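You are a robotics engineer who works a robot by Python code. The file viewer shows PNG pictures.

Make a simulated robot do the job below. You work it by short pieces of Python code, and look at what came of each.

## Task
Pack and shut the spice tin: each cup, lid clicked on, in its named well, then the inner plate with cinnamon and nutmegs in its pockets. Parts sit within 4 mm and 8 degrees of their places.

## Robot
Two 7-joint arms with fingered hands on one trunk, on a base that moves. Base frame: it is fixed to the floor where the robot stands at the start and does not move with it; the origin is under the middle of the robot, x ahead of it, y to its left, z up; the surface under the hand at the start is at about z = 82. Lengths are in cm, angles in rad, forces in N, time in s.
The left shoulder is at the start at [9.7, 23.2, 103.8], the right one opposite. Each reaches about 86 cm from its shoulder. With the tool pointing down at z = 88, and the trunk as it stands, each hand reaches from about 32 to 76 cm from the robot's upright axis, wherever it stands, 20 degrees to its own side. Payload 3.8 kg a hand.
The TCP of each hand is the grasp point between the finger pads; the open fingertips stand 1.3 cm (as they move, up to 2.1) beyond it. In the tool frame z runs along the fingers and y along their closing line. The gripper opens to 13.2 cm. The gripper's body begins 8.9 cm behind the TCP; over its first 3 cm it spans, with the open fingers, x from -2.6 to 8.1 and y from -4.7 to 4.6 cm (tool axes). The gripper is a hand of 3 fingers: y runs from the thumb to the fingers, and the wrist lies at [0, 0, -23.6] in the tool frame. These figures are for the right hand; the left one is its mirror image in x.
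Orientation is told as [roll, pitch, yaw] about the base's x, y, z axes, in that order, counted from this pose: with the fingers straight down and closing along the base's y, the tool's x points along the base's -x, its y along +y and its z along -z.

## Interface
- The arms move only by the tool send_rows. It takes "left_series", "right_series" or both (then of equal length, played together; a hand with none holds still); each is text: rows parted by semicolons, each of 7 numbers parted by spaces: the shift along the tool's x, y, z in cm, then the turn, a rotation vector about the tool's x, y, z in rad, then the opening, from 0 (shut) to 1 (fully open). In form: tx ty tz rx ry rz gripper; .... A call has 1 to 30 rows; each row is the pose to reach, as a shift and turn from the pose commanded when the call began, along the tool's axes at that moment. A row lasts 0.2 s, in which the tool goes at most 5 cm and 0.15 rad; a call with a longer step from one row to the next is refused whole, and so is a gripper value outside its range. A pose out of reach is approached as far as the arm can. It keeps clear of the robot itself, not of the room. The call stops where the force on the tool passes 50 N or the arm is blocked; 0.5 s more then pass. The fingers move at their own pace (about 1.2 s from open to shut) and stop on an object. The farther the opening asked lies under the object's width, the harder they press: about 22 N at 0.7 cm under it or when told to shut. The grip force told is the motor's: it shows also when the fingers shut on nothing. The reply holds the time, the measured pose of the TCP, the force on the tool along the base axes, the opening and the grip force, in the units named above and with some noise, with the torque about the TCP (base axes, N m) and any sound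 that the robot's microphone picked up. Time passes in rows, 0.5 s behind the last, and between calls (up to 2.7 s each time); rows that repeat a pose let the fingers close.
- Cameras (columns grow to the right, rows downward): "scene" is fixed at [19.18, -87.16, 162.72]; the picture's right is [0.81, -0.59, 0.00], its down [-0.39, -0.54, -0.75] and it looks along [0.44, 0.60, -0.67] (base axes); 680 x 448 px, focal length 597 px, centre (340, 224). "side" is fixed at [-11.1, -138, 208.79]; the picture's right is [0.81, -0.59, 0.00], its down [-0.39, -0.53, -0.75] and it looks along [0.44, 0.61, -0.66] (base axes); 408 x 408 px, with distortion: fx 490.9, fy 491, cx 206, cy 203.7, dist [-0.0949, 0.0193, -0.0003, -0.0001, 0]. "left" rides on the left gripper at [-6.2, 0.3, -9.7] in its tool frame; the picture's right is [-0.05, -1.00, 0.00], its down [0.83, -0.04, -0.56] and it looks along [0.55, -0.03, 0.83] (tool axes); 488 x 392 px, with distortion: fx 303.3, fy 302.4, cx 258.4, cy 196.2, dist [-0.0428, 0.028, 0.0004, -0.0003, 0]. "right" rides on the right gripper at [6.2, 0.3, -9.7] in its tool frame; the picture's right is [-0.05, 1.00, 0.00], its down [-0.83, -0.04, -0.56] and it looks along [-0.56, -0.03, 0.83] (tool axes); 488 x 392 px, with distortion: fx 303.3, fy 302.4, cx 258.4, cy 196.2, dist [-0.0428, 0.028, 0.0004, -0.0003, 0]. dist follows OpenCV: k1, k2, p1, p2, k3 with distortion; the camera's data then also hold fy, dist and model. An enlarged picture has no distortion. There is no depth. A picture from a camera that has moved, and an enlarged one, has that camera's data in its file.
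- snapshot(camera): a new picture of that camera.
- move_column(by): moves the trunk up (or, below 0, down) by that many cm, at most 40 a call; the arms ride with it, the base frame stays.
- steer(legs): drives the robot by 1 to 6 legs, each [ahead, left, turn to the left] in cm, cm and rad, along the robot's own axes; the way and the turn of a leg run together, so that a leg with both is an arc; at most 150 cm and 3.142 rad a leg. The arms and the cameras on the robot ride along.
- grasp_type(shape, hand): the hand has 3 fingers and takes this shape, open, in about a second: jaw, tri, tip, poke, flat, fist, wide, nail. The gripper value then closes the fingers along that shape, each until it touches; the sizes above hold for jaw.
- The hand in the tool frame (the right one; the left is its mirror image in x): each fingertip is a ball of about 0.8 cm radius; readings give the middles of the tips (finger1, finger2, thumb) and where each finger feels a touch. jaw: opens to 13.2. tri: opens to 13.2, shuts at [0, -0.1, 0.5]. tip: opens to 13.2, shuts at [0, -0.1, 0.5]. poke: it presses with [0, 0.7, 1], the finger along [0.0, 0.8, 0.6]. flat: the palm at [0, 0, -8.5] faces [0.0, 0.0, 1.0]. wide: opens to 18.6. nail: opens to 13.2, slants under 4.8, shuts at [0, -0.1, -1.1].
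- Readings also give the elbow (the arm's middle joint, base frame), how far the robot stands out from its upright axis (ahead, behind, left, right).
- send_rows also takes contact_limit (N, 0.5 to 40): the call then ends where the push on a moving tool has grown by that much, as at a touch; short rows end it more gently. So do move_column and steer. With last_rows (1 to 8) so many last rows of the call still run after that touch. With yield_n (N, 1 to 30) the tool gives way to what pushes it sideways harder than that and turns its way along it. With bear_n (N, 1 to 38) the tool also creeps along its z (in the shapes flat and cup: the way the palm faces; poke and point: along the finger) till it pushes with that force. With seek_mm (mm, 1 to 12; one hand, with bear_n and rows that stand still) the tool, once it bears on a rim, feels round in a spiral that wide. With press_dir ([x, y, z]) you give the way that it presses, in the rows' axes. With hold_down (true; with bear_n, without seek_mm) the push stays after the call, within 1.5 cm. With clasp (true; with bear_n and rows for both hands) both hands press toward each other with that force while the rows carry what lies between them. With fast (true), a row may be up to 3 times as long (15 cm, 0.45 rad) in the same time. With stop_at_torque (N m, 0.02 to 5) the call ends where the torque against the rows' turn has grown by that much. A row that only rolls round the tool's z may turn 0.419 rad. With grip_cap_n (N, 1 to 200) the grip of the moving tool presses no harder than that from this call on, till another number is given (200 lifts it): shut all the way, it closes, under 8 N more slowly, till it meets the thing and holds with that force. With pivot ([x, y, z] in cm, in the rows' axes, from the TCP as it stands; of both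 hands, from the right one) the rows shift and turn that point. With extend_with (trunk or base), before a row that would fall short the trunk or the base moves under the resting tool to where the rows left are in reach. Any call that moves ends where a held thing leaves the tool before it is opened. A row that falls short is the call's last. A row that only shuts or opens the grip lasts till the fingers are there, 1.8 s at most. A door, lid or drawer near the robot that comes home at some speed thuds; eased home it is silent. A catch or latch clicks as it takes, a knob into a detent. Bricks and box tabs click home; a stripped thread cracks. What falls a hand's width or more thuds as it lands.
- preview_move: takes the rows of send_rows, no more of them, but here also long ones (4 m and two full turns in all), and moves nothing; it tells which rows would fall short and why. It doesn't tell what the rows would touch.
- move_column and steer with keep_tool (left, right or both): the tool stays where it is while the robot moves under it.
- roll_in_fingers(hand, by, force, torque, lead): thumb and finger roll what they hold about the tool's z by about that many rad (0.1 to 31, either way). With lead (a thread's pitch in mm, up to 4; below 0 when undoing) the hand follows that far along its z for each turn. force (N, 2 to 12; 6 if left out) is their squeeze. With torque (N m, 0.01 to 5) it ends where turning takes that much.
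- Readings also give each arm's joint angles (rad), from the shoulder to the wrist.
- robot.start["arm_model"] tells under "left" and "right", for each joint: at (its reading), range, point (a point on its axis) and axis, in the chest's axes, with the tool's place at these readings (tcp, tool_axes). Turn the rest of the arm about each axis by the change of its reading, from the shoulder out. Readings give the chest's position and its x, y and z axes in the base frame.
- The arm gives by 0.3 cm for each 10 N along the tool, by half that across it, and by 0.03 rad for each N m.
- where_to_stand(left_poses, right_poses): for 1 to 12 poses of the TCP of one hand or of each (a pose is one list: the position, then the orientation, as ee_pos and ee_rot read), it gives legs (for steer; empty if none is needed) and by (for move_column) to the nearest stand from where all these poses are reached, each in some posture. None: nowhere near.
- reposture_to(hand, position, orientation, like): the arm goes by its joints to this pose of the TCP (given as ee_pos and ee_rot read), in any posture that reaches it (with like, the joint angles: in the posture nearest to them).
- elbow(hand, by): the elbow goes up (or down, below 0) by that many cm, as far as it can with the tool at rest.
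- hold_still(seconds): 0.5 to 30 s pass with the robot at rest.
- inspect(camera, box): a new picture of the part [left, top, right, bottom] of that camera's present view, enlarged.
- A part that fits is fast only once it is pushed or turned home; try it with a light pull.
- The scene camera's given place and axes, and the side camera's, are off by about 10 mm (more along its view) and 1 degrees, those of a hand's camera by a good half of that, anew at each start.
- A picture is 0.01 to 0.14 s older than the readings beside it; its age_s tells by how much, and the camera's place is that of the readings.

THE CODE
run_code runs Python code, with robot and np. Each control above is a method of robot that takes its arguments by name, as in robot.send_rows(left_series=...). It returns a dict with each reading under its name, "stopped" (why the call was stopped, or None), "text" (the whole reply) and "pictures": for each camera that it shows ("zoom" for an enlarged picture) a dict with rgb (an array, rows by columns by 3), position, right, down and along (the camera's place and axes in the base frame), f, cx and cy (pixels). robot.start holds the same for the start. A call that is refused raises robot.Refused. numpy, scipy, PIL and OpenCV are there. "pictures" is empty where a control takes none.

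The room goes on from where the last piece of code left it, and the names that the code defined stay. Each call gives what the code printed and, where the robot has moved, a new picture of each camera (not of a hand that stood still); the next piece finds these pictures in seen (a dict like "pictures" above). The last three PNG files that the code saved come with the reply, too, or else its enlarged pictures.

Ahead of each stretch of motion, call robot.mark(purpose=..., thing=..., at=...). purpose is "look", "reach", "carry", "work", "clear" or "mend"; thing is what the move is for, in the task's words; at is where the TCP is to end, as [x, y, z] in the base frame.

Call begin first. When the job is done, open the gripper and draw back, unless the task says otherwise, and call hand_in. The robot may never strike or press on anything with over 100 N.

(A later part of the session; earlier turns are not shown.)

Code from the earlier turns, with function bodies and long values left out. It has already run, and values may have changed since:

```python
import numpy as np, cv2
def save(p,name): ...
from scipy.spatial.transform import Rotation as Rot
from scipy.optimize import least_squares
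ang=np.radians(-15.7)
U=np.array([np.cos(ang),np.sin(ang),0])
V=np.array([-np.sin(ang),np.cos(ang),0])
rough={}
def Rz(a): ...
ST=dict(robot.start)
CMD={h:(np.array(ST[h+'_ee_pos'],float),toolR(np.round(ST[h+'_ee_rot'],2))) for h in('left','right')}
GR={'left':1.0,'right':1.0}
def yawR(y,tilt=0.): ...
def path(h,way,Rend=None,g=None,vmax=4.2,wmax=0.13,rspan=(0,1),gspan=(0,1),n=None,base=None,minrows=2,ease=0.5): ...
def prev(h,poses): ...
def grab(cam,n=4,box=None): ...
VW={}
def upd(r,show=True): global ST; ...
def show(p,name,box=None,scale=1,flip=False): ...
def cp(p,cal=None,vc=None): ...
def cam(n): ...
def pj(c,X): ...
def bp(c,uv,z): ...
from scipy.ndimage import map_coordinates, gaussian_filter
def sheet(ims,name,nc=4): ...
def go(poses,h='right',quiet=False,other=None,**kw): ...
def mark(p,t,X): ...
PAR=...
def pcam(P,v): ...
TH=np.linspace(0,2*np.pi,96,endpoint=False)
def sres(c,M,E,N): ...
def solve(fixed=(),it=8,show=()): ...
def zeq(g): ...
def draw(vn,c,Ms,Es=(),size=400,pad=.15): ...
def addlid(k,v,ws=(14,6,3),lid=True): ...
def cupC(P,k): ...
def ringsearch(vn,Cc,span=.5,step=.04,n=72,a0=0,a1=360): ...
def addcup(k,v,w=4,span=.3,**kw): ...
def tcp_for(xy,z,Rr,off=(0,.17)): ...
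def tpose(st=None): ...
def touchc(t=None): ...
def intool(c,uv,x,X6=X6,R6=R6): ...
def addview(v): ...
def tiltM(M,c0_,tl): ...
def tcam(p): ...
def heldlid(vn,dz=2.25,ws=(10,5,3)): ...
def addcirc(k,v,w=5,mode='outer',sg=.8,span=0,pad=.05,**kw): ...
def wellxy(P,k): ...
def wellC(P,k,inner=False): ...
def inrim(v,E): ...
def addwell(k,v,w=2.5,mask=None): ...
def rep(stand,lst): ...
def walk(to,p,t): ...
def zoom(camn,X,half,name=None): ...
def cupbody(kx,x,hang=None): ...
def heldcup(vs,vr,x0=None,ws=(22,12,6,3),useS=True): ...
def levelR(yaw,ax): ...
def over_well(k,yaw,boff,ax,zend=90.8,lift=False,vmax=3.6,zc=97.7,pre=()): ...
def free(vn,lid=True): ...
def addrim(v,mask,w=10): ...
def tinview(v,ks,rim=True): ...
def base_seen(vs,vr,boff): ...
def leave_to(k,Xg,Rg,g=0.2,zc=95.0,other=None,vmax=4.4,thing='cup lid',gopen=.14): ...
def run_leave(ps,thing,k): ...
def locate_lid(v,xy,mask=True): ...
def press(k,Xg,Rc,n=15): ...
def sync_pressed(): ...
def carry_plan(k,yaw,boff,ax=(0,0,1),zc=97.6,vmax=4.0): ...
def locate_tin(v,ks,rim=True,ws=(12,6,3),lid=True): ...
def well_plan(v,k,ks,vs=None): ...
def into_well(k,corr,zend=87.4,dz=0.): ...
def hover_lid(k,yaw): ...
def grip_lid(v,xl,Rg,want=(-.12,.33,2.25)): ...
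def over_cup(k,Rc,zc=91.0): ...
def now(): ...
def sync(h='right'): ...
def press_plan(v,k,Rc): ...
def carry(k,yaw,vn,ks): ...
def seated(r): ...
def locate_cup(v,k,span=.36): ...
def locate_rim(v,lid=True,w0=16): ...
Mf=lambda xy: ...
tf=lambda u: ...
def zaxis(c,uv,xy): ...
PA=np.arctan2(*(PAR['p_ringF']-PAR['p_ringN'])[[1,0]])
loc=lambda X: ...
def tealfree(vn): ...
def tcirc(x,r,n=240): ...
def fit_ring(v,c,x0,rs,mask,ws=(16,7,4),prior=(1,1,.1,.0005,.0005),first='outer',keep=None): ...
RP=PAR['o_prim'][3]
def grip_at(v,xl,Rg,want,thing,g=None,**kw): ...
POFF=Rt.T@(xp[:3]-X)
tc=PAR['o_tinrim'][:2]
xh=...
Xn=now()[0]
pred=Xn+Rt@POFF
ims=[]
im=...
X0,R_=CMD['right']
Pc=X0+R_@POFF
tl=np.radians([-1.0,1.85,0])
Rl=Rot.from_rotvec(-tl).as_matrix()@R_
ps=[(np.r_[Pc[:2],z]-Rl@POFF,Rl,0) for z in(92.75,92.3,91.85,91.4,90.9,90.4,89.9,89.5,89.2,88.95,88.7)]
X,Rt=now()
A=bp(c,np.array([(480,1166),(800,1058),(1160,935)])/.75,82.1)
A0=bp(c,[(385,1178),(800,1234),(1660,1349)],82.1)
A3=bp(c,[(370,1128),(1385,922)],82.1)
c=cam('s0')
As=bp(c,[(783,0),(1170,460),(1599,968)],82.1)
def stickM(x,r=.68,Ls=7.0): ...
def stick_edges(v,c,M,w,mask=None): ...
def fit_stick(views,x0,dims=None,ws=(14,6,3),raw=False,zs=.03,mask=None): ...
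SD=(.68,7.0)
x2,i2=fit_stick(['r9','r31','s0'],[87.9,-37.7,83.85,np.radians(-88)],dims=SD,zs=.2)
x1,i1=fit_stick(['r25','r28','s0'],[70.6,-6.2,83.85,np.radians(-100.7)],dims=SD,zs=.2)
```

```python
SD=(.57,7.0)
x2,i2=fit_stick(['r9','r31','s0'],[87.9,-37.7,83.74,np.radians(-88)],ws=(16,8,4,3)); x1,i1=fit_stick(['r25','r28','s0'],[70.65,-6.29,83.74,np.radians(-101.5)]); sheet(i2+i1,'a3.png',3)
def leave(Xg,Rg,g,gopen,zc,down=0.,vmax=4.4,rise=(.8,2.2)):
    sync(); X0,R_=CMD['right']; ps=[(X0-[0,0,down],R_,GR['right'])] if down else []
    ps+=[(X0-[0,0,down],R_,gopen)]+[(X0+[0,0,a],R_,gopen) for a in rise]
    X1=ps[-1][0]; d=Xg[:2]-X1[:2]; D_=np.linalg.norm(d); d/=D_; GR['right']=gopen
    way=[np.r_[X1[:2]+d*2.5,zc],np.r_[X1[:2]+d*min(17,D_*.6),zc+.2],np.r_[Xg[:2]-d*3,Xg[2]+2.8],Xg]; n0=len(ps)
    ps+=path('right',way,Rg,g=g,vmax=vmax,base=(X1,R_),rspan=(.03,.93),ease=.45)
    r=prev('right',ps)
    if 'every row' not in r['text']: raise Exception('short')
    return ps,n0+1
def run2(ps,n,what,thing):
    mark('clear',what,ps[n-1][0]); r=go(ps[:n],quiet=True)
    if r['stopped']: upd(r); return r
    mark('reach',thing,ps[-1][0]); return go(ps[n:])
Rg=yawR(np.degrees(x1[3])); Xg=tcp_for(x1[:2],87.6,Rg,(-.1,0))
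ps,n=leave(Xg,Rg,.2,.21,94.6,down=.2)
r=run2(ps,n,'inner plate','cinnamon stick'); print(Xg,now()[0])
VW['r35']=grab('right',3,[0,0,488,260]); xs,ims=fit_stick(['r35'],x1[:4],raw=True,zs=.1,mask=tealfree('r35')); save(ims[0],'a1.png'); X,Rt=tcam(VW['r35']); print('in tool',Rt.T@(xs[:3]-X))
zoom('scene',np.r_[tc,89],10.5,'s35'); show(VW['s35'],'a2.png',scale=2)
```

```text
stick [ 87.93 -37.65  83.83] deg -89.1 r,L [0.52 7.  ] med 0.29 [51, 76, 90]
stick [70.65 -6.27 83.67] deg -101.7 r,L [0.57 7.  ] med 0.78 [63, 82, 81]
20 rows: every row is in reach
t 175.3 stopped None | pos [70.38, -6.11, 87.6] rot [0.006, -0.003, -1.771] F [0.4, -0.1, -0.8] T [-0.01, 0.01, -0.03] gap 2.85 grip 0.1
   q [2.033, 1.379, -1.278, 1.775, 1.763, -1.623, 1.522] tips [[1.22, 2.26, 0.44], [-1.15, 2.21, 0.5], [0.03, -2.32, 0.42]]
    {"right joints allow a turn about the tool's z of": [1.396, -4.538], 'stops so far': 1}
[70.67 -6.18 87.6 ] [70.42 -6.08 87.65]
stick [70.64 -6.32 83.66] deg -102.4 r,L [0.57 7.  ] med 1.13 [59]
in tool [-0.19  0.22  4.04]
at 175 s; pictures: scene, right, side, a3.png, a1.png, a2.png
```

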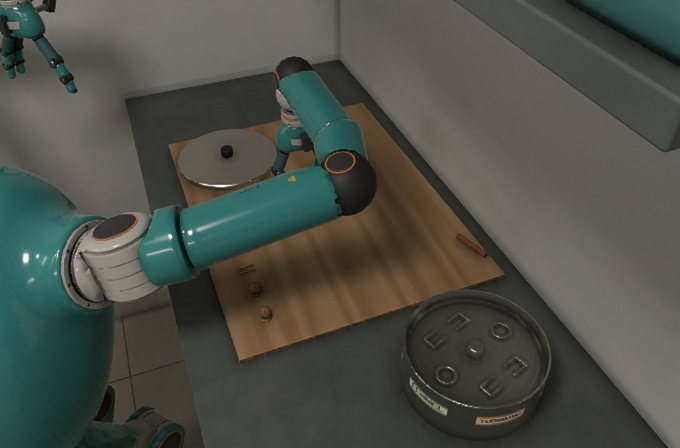

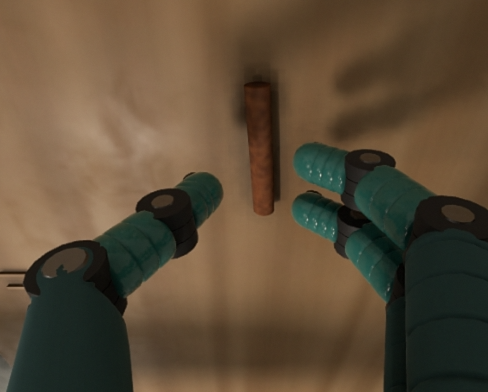

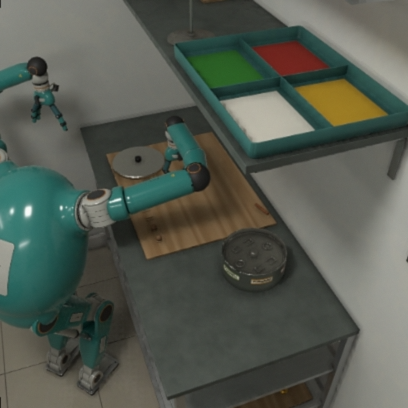

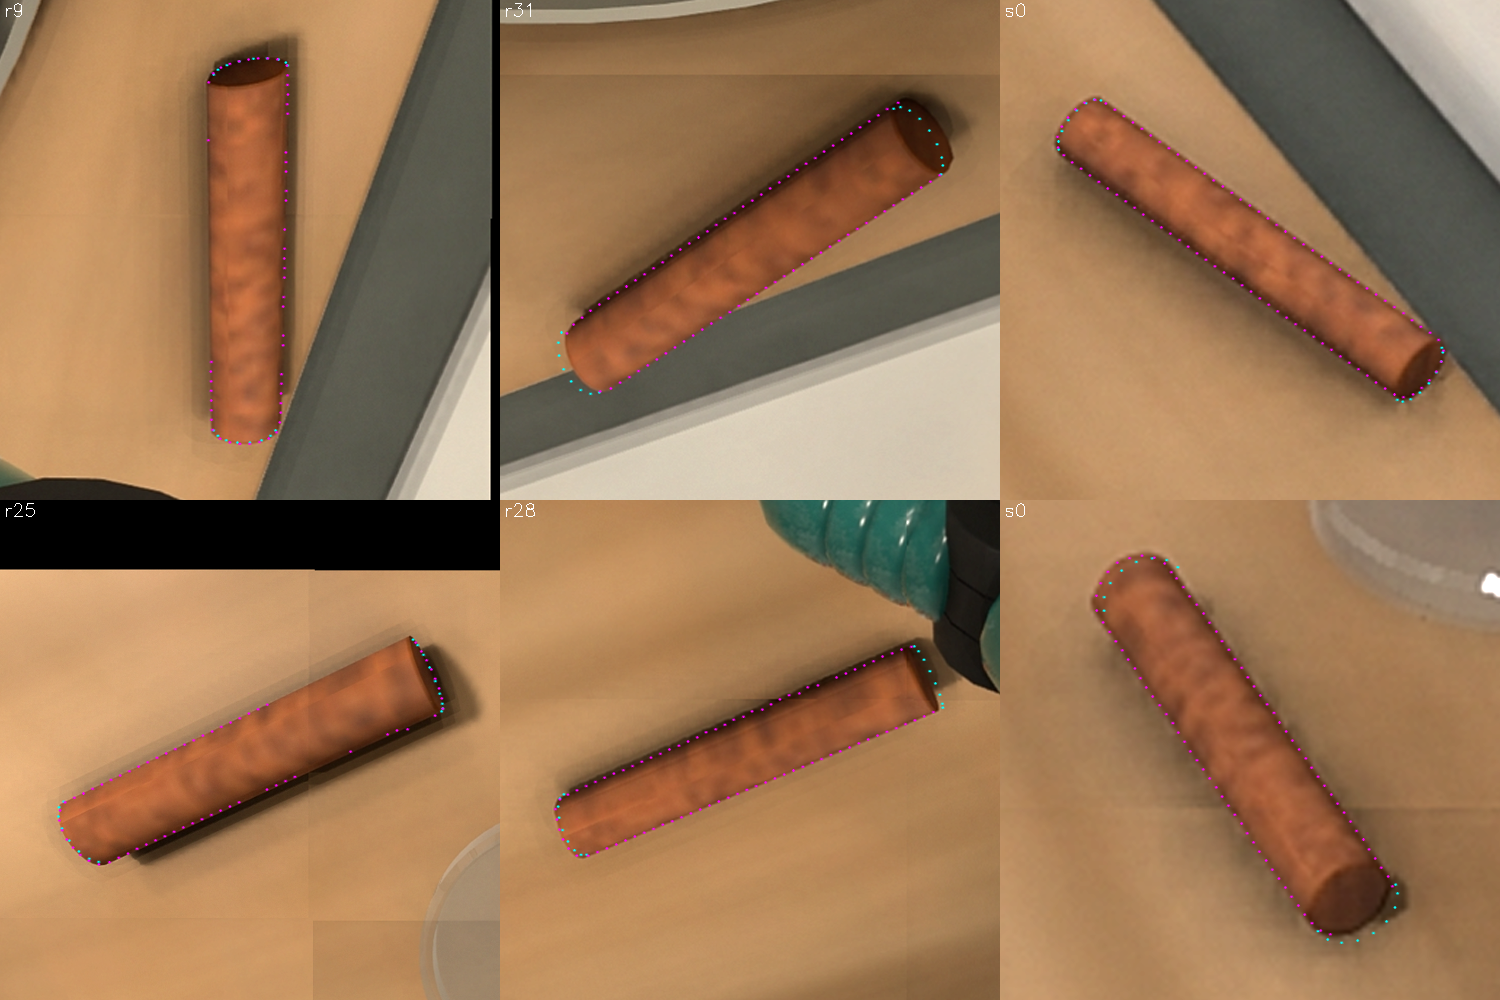

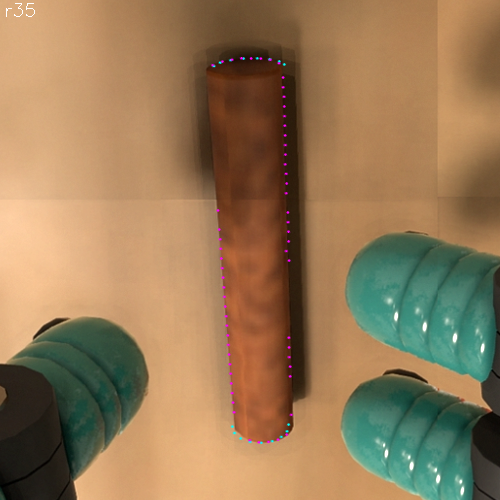

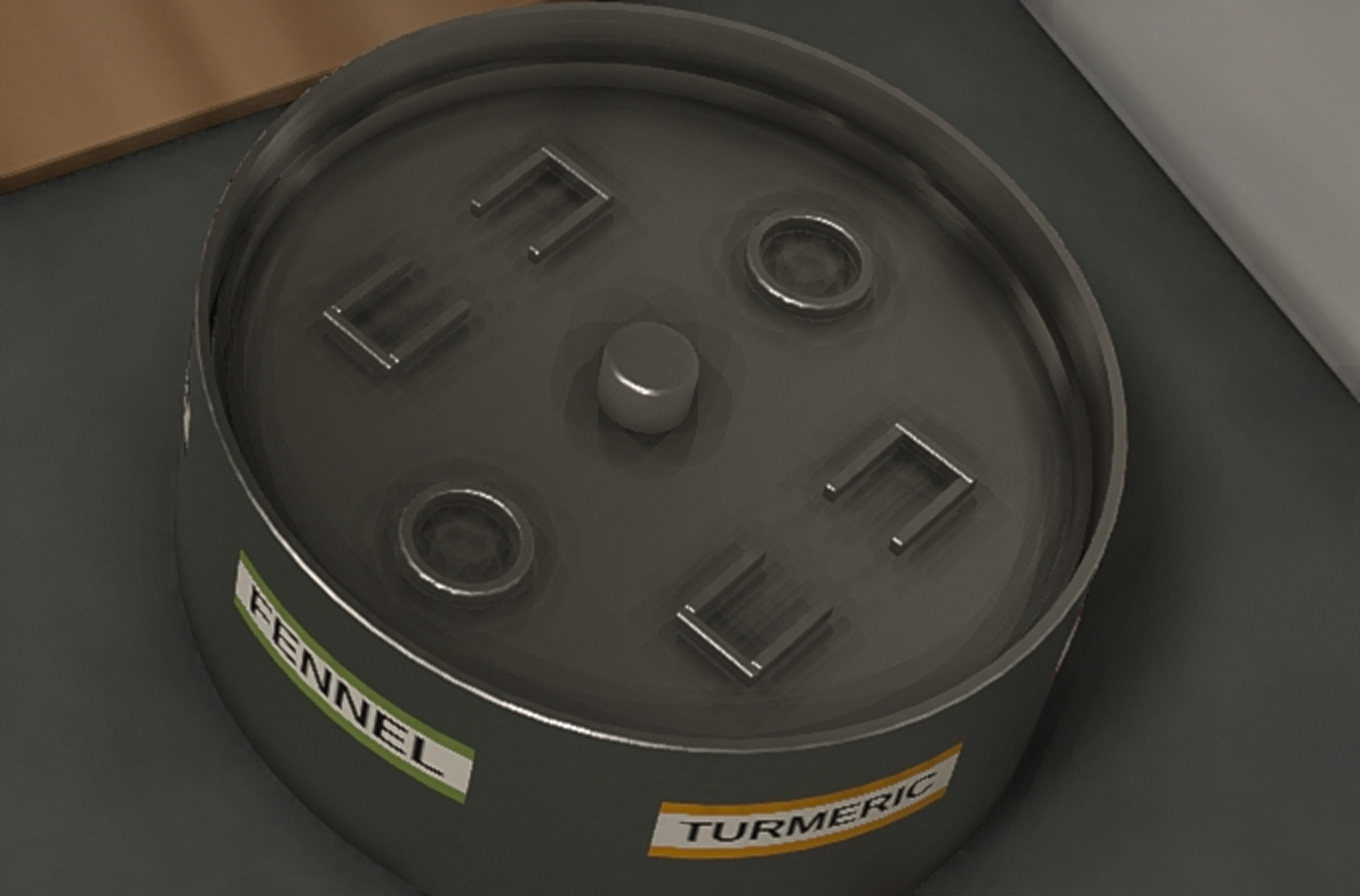

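```python
Rg=yawR(-101.6)
r=grip_at('r35',xs[:3]+[0,0,.05],Rg,(-.11,.08,1.0),'cinnamon stick',grip_cap_n=10)
VW['r36']=grab('right',3,[81,0,407,260]); show(VW['r36'],'a1.png')
```

```text
t 177.8 stopped None | pos [70.42, -6.38, 84.6] rot [-0.001, 0.002, -1.769] F [-0.2, 0.0, 0.6] T [0.0, -0.04, 0.0] gap 0.51 grip 5.4
   q [1.972, 1.381, -1.288, 1.791, 1.73, -1.56, 1.517] tips [[1.15, 1.14, 0.41], [-1.21, 1.12, 0.53], [0.01, -1.07, 0.44]]
    {'left_mean force': [-0.05, 0.08, 0.03], 'right_mean force': [0.19, 0.05, 1.28], 'right_touch': [[1.14, 0.56, 0.77], [-1.07, 0.56, 0.76], [-0.04, -0.5, 0.87]], "right joints allow a turn about the tool's z of": [1.396, -4.538], 'stops so far': 1}
[70.56 -6.21 84.66] [70.54 -6.33 84.65]
at 178 s; pictures: scene, right, side, a1.png
```

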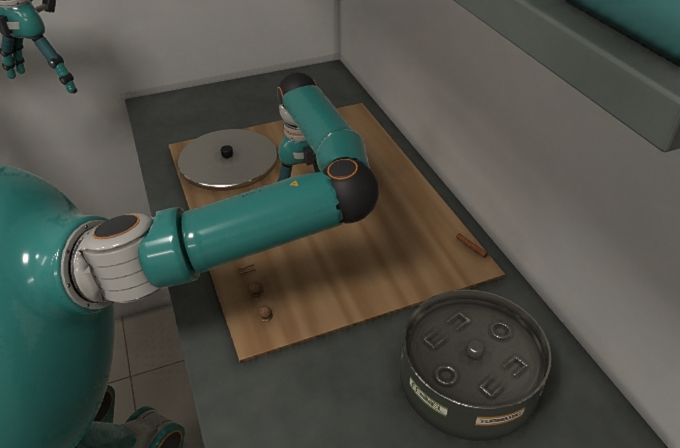

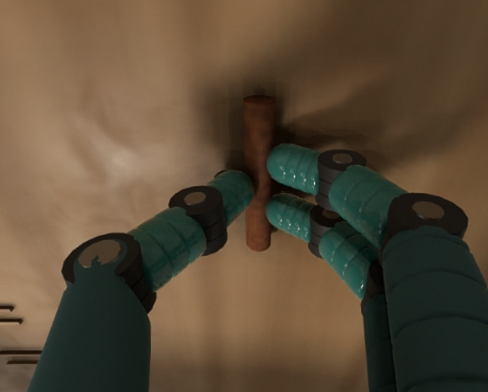

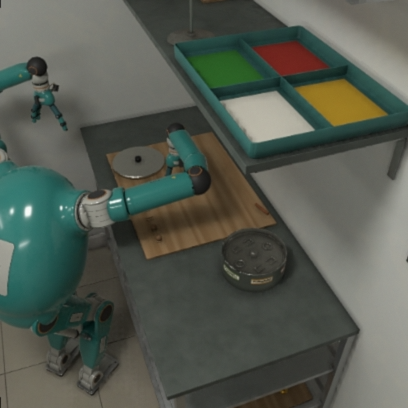

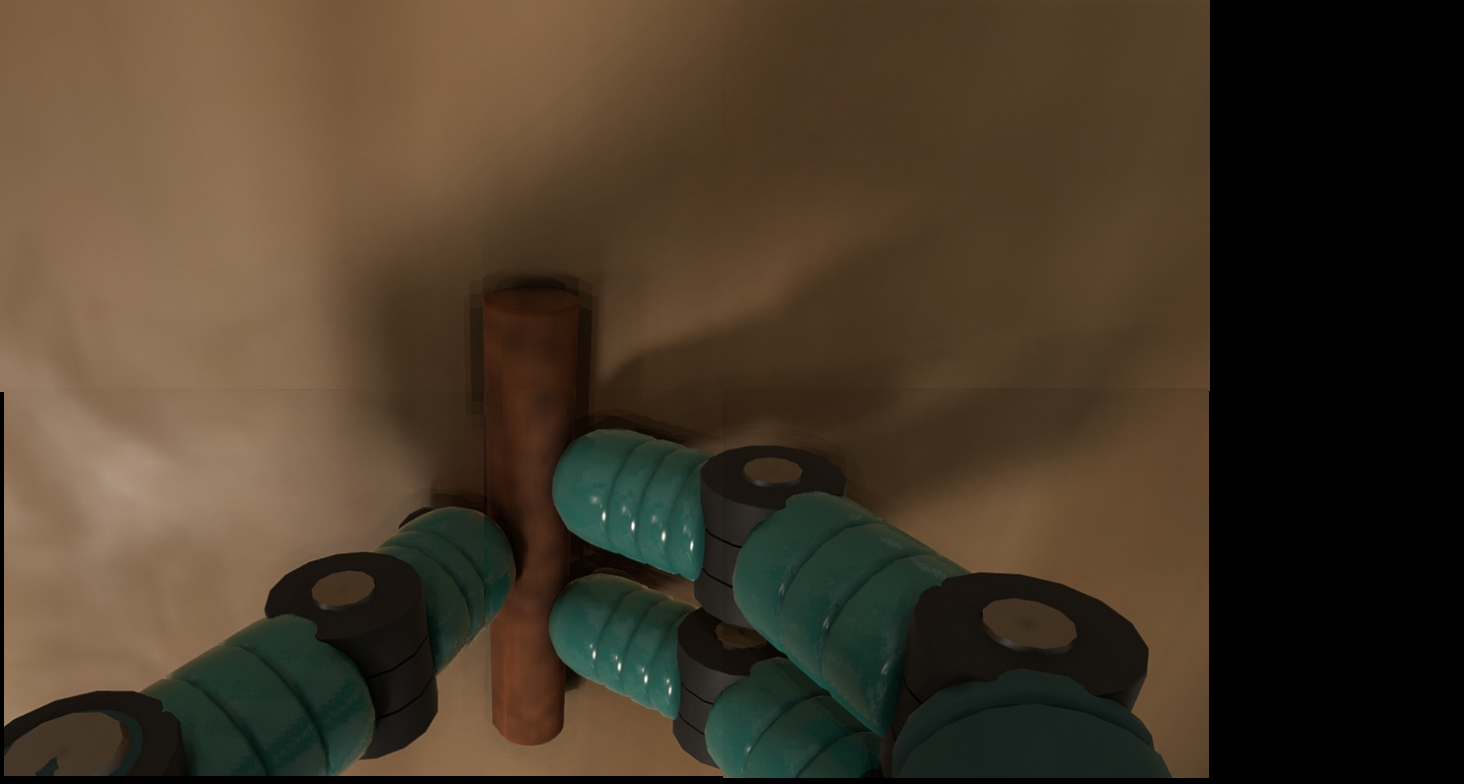

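```python
sync(); X0,R_=CMD['right']
ps=[(X0+[0,0,dz],R_,0) for dz in(.4,1.0,1.6)]
mark('carry','cinnamon stick',ps[-1][0]); r=go(ps)
VW['r37']=grab('right',3,[81,0,406,260]); show(VW['r37'],'a1.png')
```

```text
t 179.0 stopped stopped in row 3 (right hand): the held thing left the tool; the commanded pose is now the measured one | pos [70.59, -6.45, 85.83] rot [-0.003, 0.002, -1.769] F [-0.2, 0.5, 1.2] T [-0.01, 0.0, -0.01] gap 0.0 grip 6.7
   q [1.986, 1.382, -1.274, 1.782, 1.742, -1.587, 1.511] tips [[1.21, 0.66, 0.58], [-1.22, 0.52, 0.54], [0.03, -0.54, 0.39]]
    {"right joints allow a turn about the tool's z of": [1.396, -4.538], 'stops so far': 1, 'stopped in row 3 (right hand)': 'the held thing left the tool; the commanded pose is now the measured one'}
at 179 s; pictures: scene, right, side, a1.png
```

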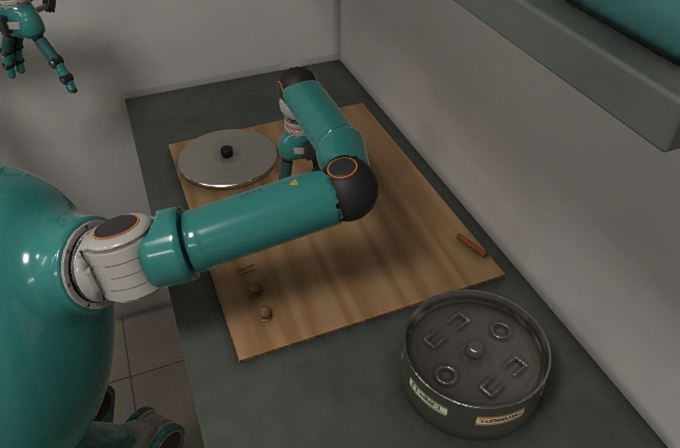

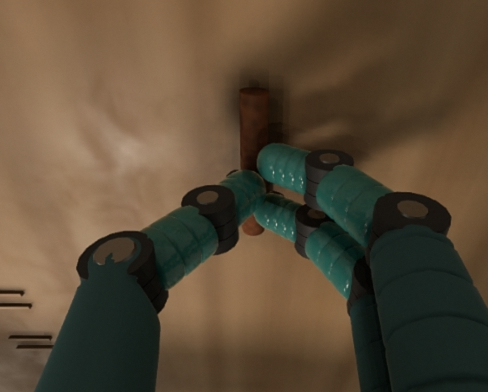

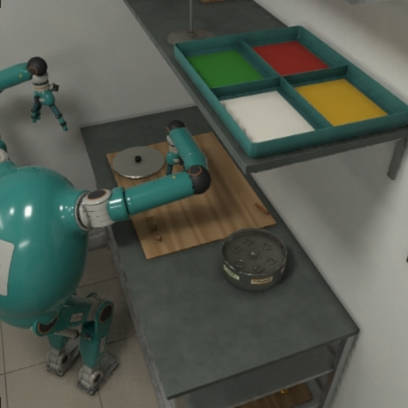

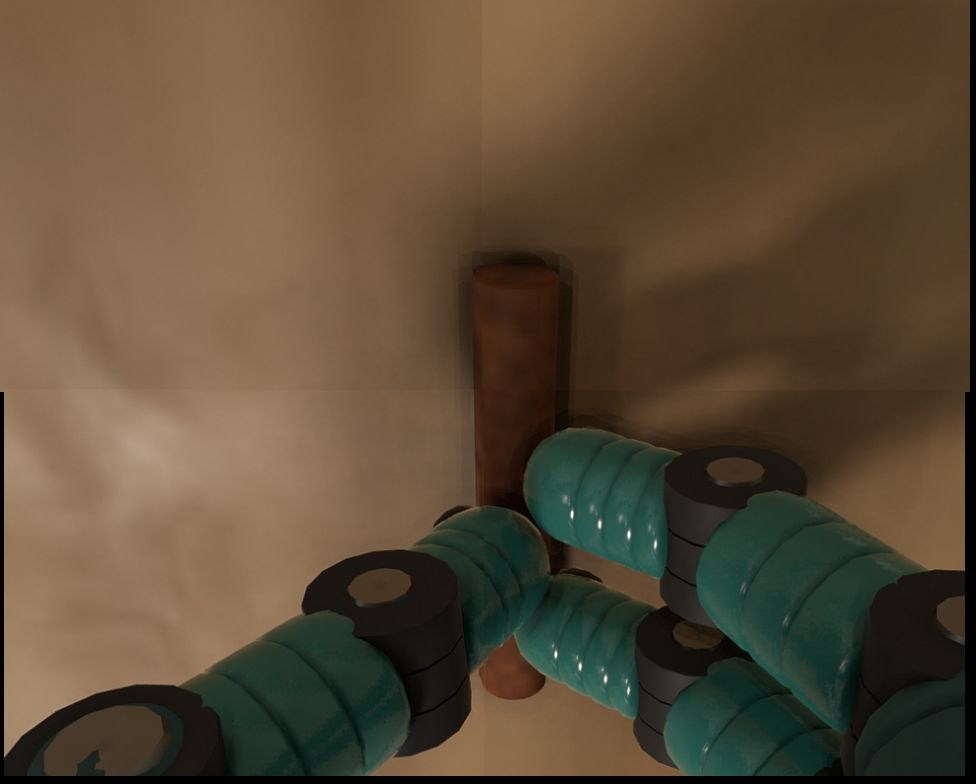

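```python
sync(); X0,R_=CMD['right']
mark('mend','cinnamon stick',X0+[0,0,.8]); r=go([(X0+[0,0,.8],R_,.1)],quiet=True)
r=robot.grasp_type(shape='nail',hand='right'); upd(r); GR['right']=1.0
r=go([(CMD['right'][0],R_,2.2/13.2)])
VW['r38']=grab('right',3); show(VW['r38'],'a1.png'); print(now()[0])
z=zoom('side',now()[0],6); show(z,'a2.png',scale=1.5)
```

```text
t 180.6 stopped None | pos [70.63, -6.35, 86.61] rot [-0.003, 0.002, -1.771] F [0.0, 0.1, 0.1] T [0.02, 0.01, 0.0] gap 13.15 grip 0.0
   q [1.998, 1.384, -1.265, 1.777, 1.751, -1.604, 1.511] tips [[1.21, 7.12, 0.56], [-1.29, 7.05, 0.62], [0.03, -7.3, 0.51]]
    {'stops so far': 1}
t 183.3 stopped None | pos [70.63, -6.35, 86.61] rot [-0.003, 0.002, -1.771] F [0.7, 0.2, 0.8] T [0.0, -0.02, 0.0] gap 2.24 grip 0.2
   q [1.998, 1.384, -1.265, 1.777, 1.751, -1.604, 1.511] tips [[1.25, 1.8, -1.05], [-1.13, 1.81, -1.09], [0.04, -2.15, -1.29]]
    {'left_mean force': [-0.05, -0.11, 0.08], 'right_mean force': [-0.07, 0.04, 0.25], "right joints allow a turn about the tool's z of": [1.396, -4.538], 'stops so far': 1}
[70.69 -6.29 86.62]
at 183 s; pictures: scene, right, side, a1.png, a2.png
```

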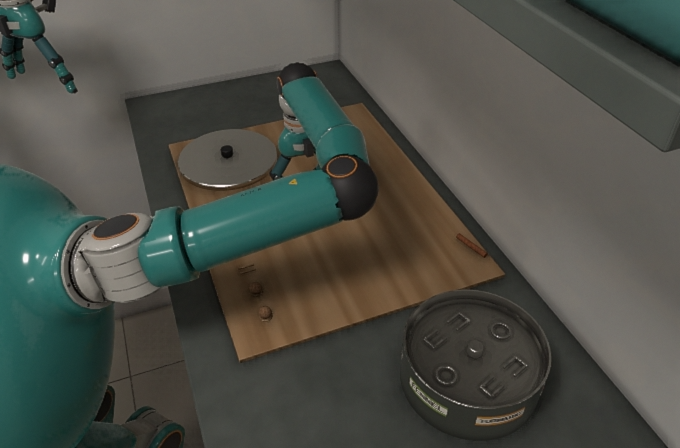

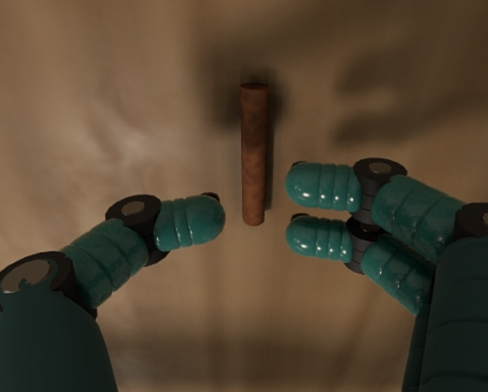

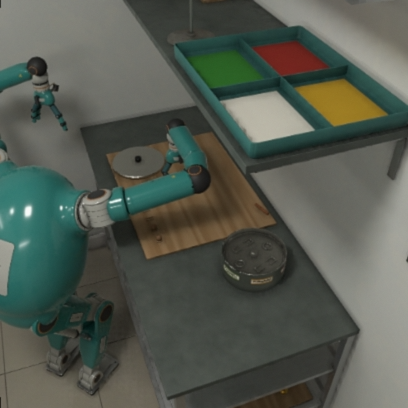

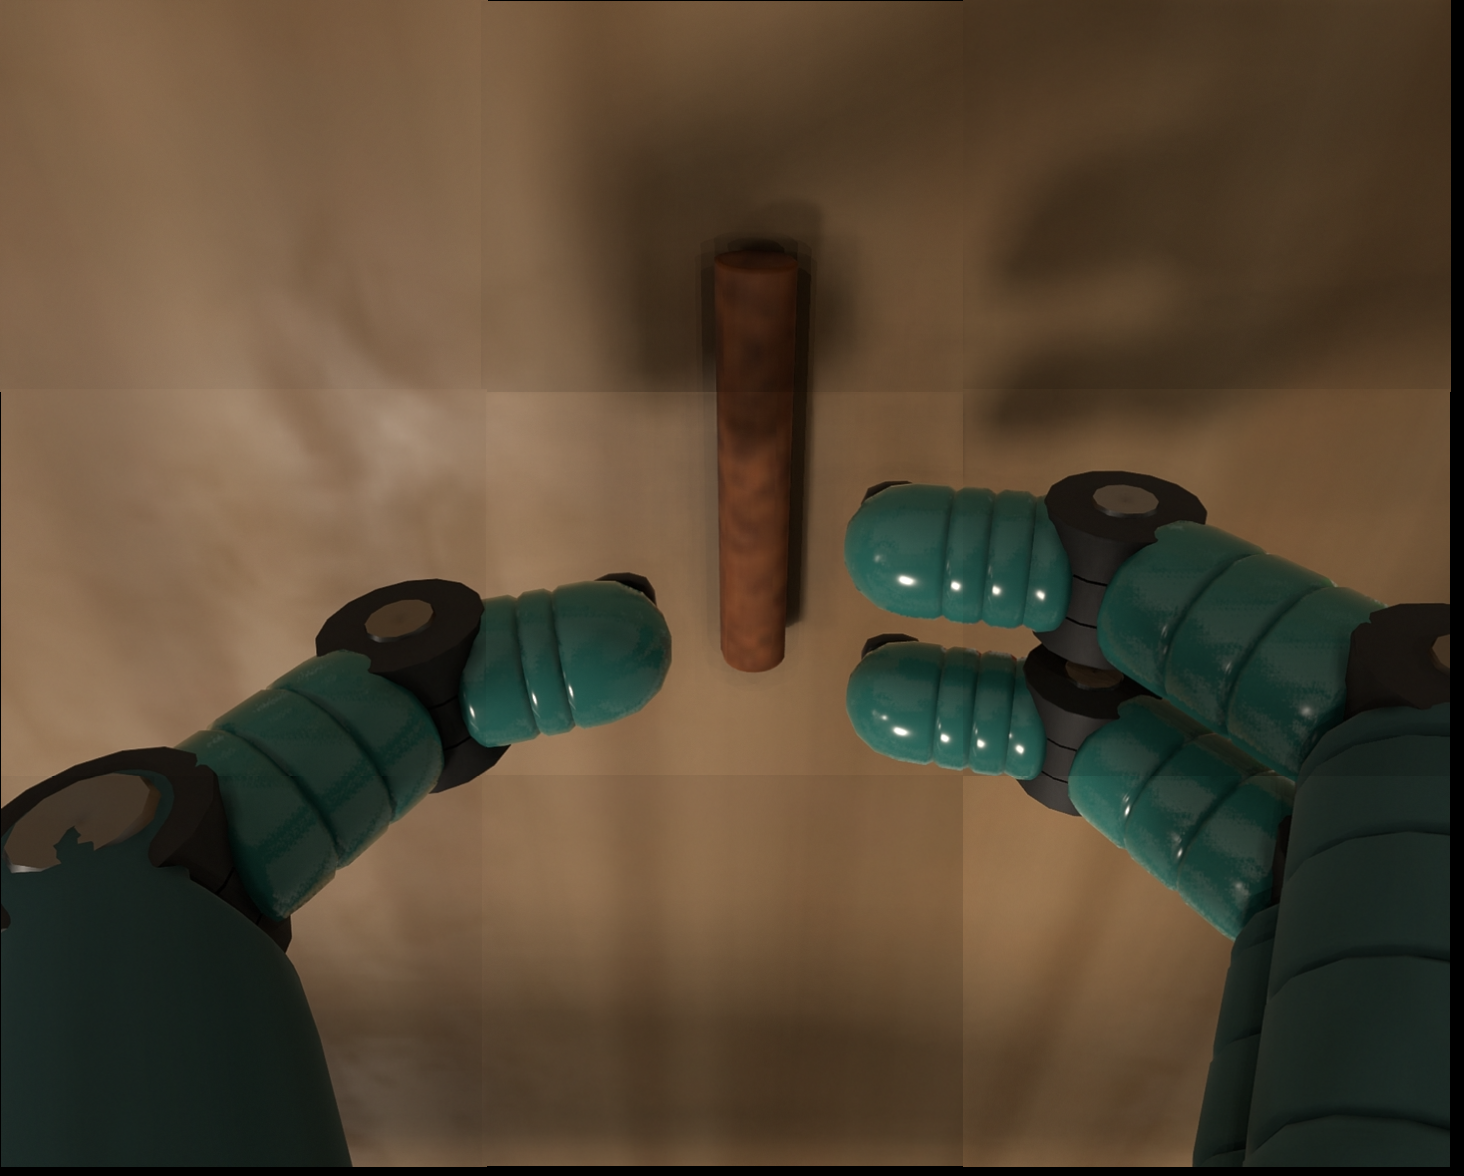

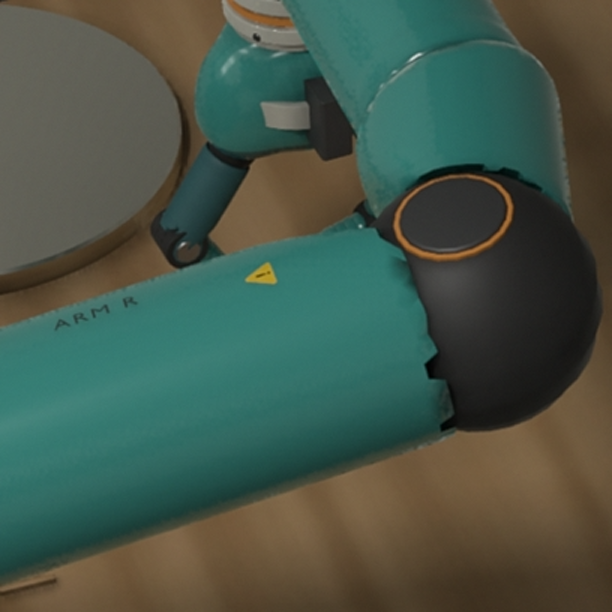

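```python
X,Rt=tcam(VW['r38']); c=cp(VW['r38'])
for nm,uv,x in [('f1 distal pin',(1126,499),2.1),('f1 distal edge',(1207,514),1.95),('f1 distal inner',(1045,505),1.95),('f1 prox pin l',(1432,652),2.25),('f1 prox inner',(1350,650),2.1),('th distal',(398,619),1.05),('th distal edge',(316,640),.9),('th prox',(82,820),1.2),('th prox in',(218,790),1.05),('f1 tip',(845,545),1.22),('th tip',(671,648),0.03),('f1 nail',(885,483),1.75),('f1 nail tip',(862,500),1.7),('th nail',(625,574),.6),('th nail tip',(654,595),.55)]: print(nm,intool(c,uv,x,X,Rt))
xs,ims=fit_stick(['r38'],x1[:4],raw=True,zs=.1); print('in tool',Rt.T@(xs[:3]-X))
def plate_pts(x,dm=None):
    yc,wi,wo,g,li,lo,rc,ri,ro=PD if dm is None else dm; P=[];T=[]
    def seg(a,b):
        a=np.array(a,float);b=np.array(b,float);n=max(2,int(np.linalg.norm(b-a)/.3)); 
        for s in (np.arange(n)+.5)/n: P.append(a+(b-a)*s);T.append((b-a)/np.linalg.norm(b-a))
    for sy in(1,-1):
        for sx in(1,-1):
            for e in(1,-1): seg((sx*1.3,sy*yc+e*wi),(sx*3.65,sy*yc+e*wi)); seg((sx*1.3,sy*yc+e*wo),(sx*3.95,sy*yc+e*wo))
            seg((sx*li,sy*yc-.72),(sx*li,sy*yc+.72)); seg((sx*lo,sy*yc-1.0),(sx*lo,sy*yc+1.0))
        for r_ in(ri,ro):
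            for a in np.arange(0,2*np.pi,np.pi/14): P.append(np.array([sy*rc+r_*np.cos(a),r_*np.sin(a)])); T.append(np.array([-np.sin(a),np.cos(a)]))
    P=np.c_[np.array(P),np.zeros(len(P))];T=np.c_[np.array(T),np.zeros(len(T))]; Rr=Rz(x[3]); return P@Rr.T+x[:3],T@Rr.T
PD=np.array([5.51,.8,1.1,1.22,3.75,4.05,6.21,1.24,1.54])
def fit_plate(v,c,x0,mask=None,span=.3,pz=.05,dims=False,ws=(5,3),dphi=(-.03,-.015,0,.015,.03)):
    p=VW[v]; x=np.array(x0,float)
    if 'sm' not in p: p['sm']=gaussian_filter(p['rgb'].astype(np.float32),(.8,.8,0))
    im=p['sm'].mean(2); im=np.log(im+8)*50
    P,T=plate_pts(x); uv=pj(c,P); ok=(uv[:,0]>25)&(uv[:,1]>25)&(uv[:,0]<im.shape[1]-40)&(uv[:,1]<im.shape[0]-40)&inrim2(c,uv)
    if mask is not None: ok[ok]=mask(uv[ok])
    def samp(Q): A=pj(c,Q).astype(np.float32); return cv2.remap(im,A[None,:,0],A[None,:,1],cv2.INTER_LINEAR)[0]
    best=(-1,)
    for dp in dphi:
        P,T=plate_pts(x+[0,0,0,dp]); P=P[ok]; Nn=np.cross(T[ok],[0,0,1.])*.035
        for a in np.arange(-span,span+1e-6,.04):
            for b in np.arange(-span,span+1e-6,.04):
                s=np.tanh(np.abs(samp(P+[a,b,0]+Nn)-samp(P+[a,b,0]-Nn))/8).sum()
                if s>best[0]: best=(s,a,b,dp)
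    x+=[best[1],best[2],0,best[3]]; y=np.r_[x,PD]
    for w in ws:
        P,T=plate_pts(y,y[4:]); uv=pj(c,P); t=pj(c,P+.01*T)-uv; t/=np.linalg.norm(t,axis=1)[:,None]; N=np.c_[t[:,1],-t[:,0]]; s=np.arange(-w,w+.01,.5); I=[];E=[]
        for i in np.where(ok)[0]:
            pr=sum(map_coordinates(im,(uv[i]+np.outer(s,N[i])+o*t[i]).T[::-1],order=1) for o in(-2,0,2))/3; g=np.abs(np.gradient(pr,.5))
            pk=[j for j in range(1,len(g)-1) if g[j]>=g[j-1] and g[j]>g[j+1] and g[j]>.8 and g[j]>.4*g.max()]
            if pk: j=min(pk,key=lambda j:abs(s[j])); I.append(i); E.append(uv[i]+(s[j]+.25*(g[j-1]-g[j+1])/(g[j-1]-2*g[j]+g[j+1]))*N[i])
        I=np.array(I);E=np.array(E); n=13 if dims else 4
        def f(q): yy=np.r_[q,y[n:]]; return np.r_[((E-pj(c,plate_pts(yy,yy[4:])[0][I]))*N[I]).sum(1),(q[2]-x0[2])/pz*3,(yy[4:]-PD)/.02]
        y[:n]=least_squares(f,y[:n],loss='cauchy',x_scale=np.r_[1,1,1,.1,np.ones(9)][:n]).x
    print('plate',y[:3],'deg',np.degrees(y[3]).round(2),'n',len(I),'/',ok.sum(),'med',np.median(np.abs(f(y[:n]))).round(2),y[4:] if dims else '')
    im2=cv2.convertScaleAbs(p['rgb'],alpha=1.8); sc=1000/im2.shape[1]; im2=cv2.resize(im2,None,fx=sc,fy=sc,interpolation=cv2.INTER_AREA if sc<1 else cv2.INTER_CUBIC)
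    for q in (pj(c,plate_pts(y,y[4:])[0][ok])+.5)*sc-.5: cv2.circle(im2,tuple(np.int32(q*16)),14,(0,255,255),-1,cv2.LINE_AA,4)
    return y,im2
INTIN=False
def inrim2(c,uv): return (np.linalg.norm(bp(c,uv,PAR['o_tinrim'][2])[:,:2]-tc,axis=1)<10.3) if INTIN else np.ones(len(uv),bool)
y,im=fit_plate('r31',cp(VW['r31']),[75.24,-27.63,83.84,PA],tealfree('r31'),span=.1,pz=.2,dims=True); save(im,'a1.png'); PD=y[4:].copy(); RAILZ=y[2]-84.26; print('rail top below rim',RAILZ)
INTIN=True
yp,im=fit_plate('s35',cam('s35'),np.r_[tc,88.75,np.radians(4.9)],pz=.005,ws=(3,2)); save(im,'a2.png')
for z in(88.6,88.9): fit_plate('s35',cam('s35'),np.r_[tc,z,np.radians(4.9)],pz=.005,ws=(3,2))
```

```text
f1 distal pin [ 2.1   3.85 -1.96]
f1 distal edge [ 1.95  4.66 -2.09]
f1 distal inner [ 1.95  3.11 -1.74]
f1 prox pin l [ 2.25  5.13 -4.8 ]
f1 prox inner [ 2.1   4.71 -4.55]
th distal [ 1.05 -3.99 -2.  ]
th distal edge [ 0.9  -4.91 -2.12]
th prox [ 1.2  -5.58 -4.93]
th prox in [ 1.05 -4.72 -4.5 ]
f1 tip [ 1.22  1.03 -1.16]
th tip [ 0.03 -1.11 -1.42]
f1 nail [ 1.75  1.54 -0.67]
f1 nail tip [ 1.7   1.24 -0.97]
th nail [ 0.6  -1.7  -0.59]
th nail tip [ 0.55 -1.3  -1.02]
stick [70.68 -6.19 83.67] deg -102.5 r,L [0.57 7.  ] med 0.76 [35]
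in tool [ 0.01 -0.07  2.96]
plate [ 75.26 -27.64  83.88] deg -17.39 n 154 / 184 med 0.35 [5.51 0.81 1.1  1.22 3.75 4.09 6.21 1.25 1.52]
rail top below rim -0.37930932649663873
plate [ 66.95 -57.15  88.75] deg 2.99 n 249 / 272 med 0.27 
plate [ 67.02 -57.09  88.6 ] deg 3.01 n 250 / 272 med 0.46 
plate [ 66.86 -57.21  88.9 ] deg 3.02 n 248 / 272 med 0.24
at 183 s; pictures: a1.png, a2.png
```

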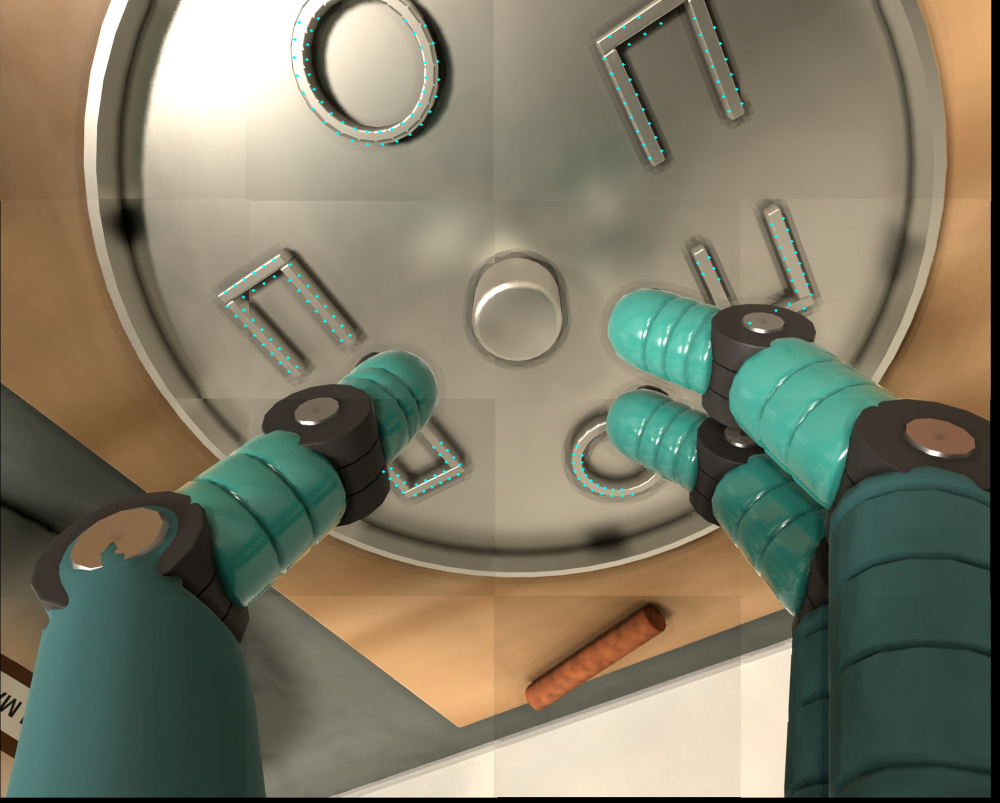

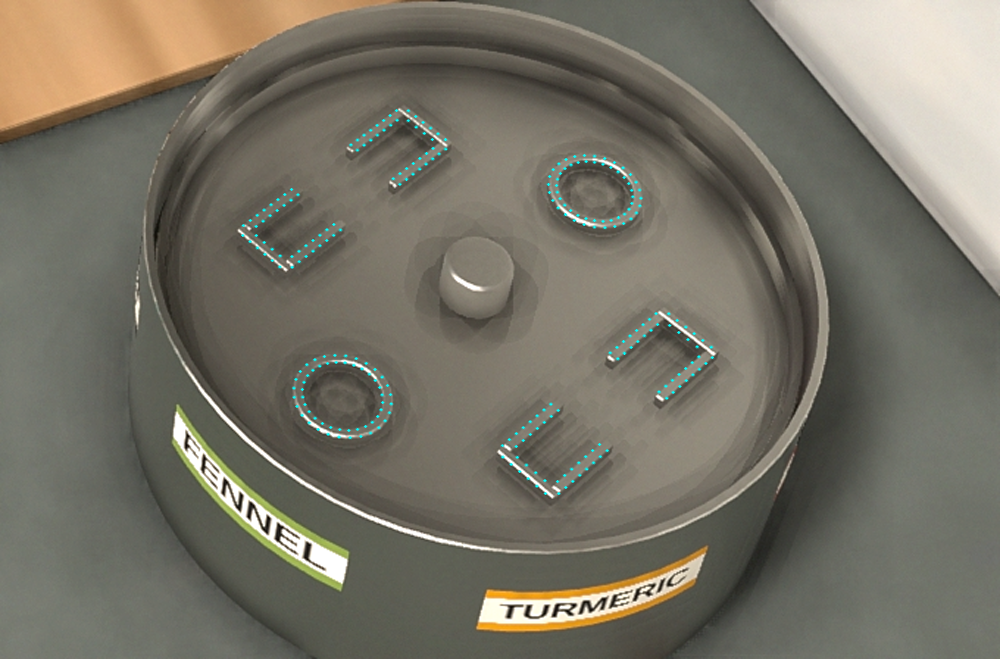

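```python
s=robot.snapshot(camera='scene')['pictures']['scene']; show(s,'a.png',scale=1.6)
r_=robot.snapshot(camera='right')['pictures']['right']; show(r_,'b.png',scale=2)
z=zoom('scene',[66.9,-57.2,88.5],14); show(z,'c.png',scale=1.5)
print({k:v for k,v in ST.items() if k.startswith('right')})
print(U,V,ang,rough)
```

```text
{'right_ee_pos': [70.63, -6.35, 86.61], 'right_ee_rot': [-0.003, 0.002, -1.771], 'right_ft_force': [0.7, 0.2, 0.8], 'right_wrist_torque': [0.0, -0.02, 0.0], 'right_finger_gap': 2.24, 'right_grip_force': 0.2, 'right_shape': 'nail', 'right_fingertips': [[1.25, 1.8, -1.05], [-1.13, 1.81, -1.09], [0.04, -2.15, -1.29]], 'right_joint angles': [1.998, 1.384, -1.265, 1.777, 1.751, -1.604, 1.511], 'right_elbow': [60.24, -34.56, 108.65], "right joints allow a turn about the tool's z of": [1.396, -4.538], 'right_touch': [[1.14, 0.56, 0.77], [-1.07, 0.56, 0.76], [-0.04, -0.5, 0.87]], 'right_mean force': [-0.07, 0.04, 0.25]}
[ 0.96 -0.27  0.  ] [0.27 0.96 0.  ] -0.27401669256310973 {'salt': array([82.76, 17.19, 86.  ]), 'coriander': array([82.02,  5.56, 86.  ]), 'garam': array([88.38, -1.98, 86.2 ]), 'fennel': array([ 83.64, -10.02,  86.  ]), 'turmeric': array([ 89.83, -14.46,  86.  ]), 'chilli': array([ 75.45, -12.38,  86.  ]), 'mustard': array([52.63, -0.89, 86.  ]), 'lidA': array([91.74, 16.83, 85.  ]), 'lidB': array([99.76, 15.95, 85.2 ]), 'lidC': array([92.97,  3.38, 85.  ]), 'lidD': array([77.07, -3.68, 85.  ]), 'lidE': array([61.72, -0.7 , 85.  ]), 'lidF': array([ 61.28, -11.28,  85.  ]), 'lidG': array([ 58.03, -27.55,  85.  ]), 'plate': array([ 75.27, -25.78,  85.2 ]), 'outer': array([64.6, 15.5, 86. ]), 'st1a': array([70.95, -1.09, 83.6 ]), 'st1b': array([69.69, -8.13, 83.6 ]), 'st2a': array([ 88.25, -31.9 ,  83.6 ]), 'st2b': array([ 88.52, -39.09,  83.6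 ]), 'nut1': array([ 47.64, -28.09,  84.22]), 'nut2': array([ 49.23, -22.29,  84.22]), 'w_salt': array([ 66.91, -57.17,  83.  ]), 'w_chilli': array([ 70.77, -62.72,  83.  ]), 'w_cor': array([ 74.14, -54.82,  83.  ]), 'w_garam': array([ 69.77, -51.05,  83.  ]), 'w_must': array([ 63.39, -50.  ,  83.  ]), 'w_fennel': array([ 60.17, -57.75,  83.  ]), 'w_turm': array([ 64.66, -61.69,  83.  ]), 'st1': array([70.59, -6.28, 83.75]), 'st2': array([ 88.04, -37.57,  83.75]), 'w_coriander': array([ 73.64, -56.59,  83.  ]), 'w_mustard': array([ 63.04, -51.63,  83.  ]), 'w_turmeric': array([ 64.04, -63.29,  83.  ])}
at 183 s; pictures: a.png, b.png, c.png
```

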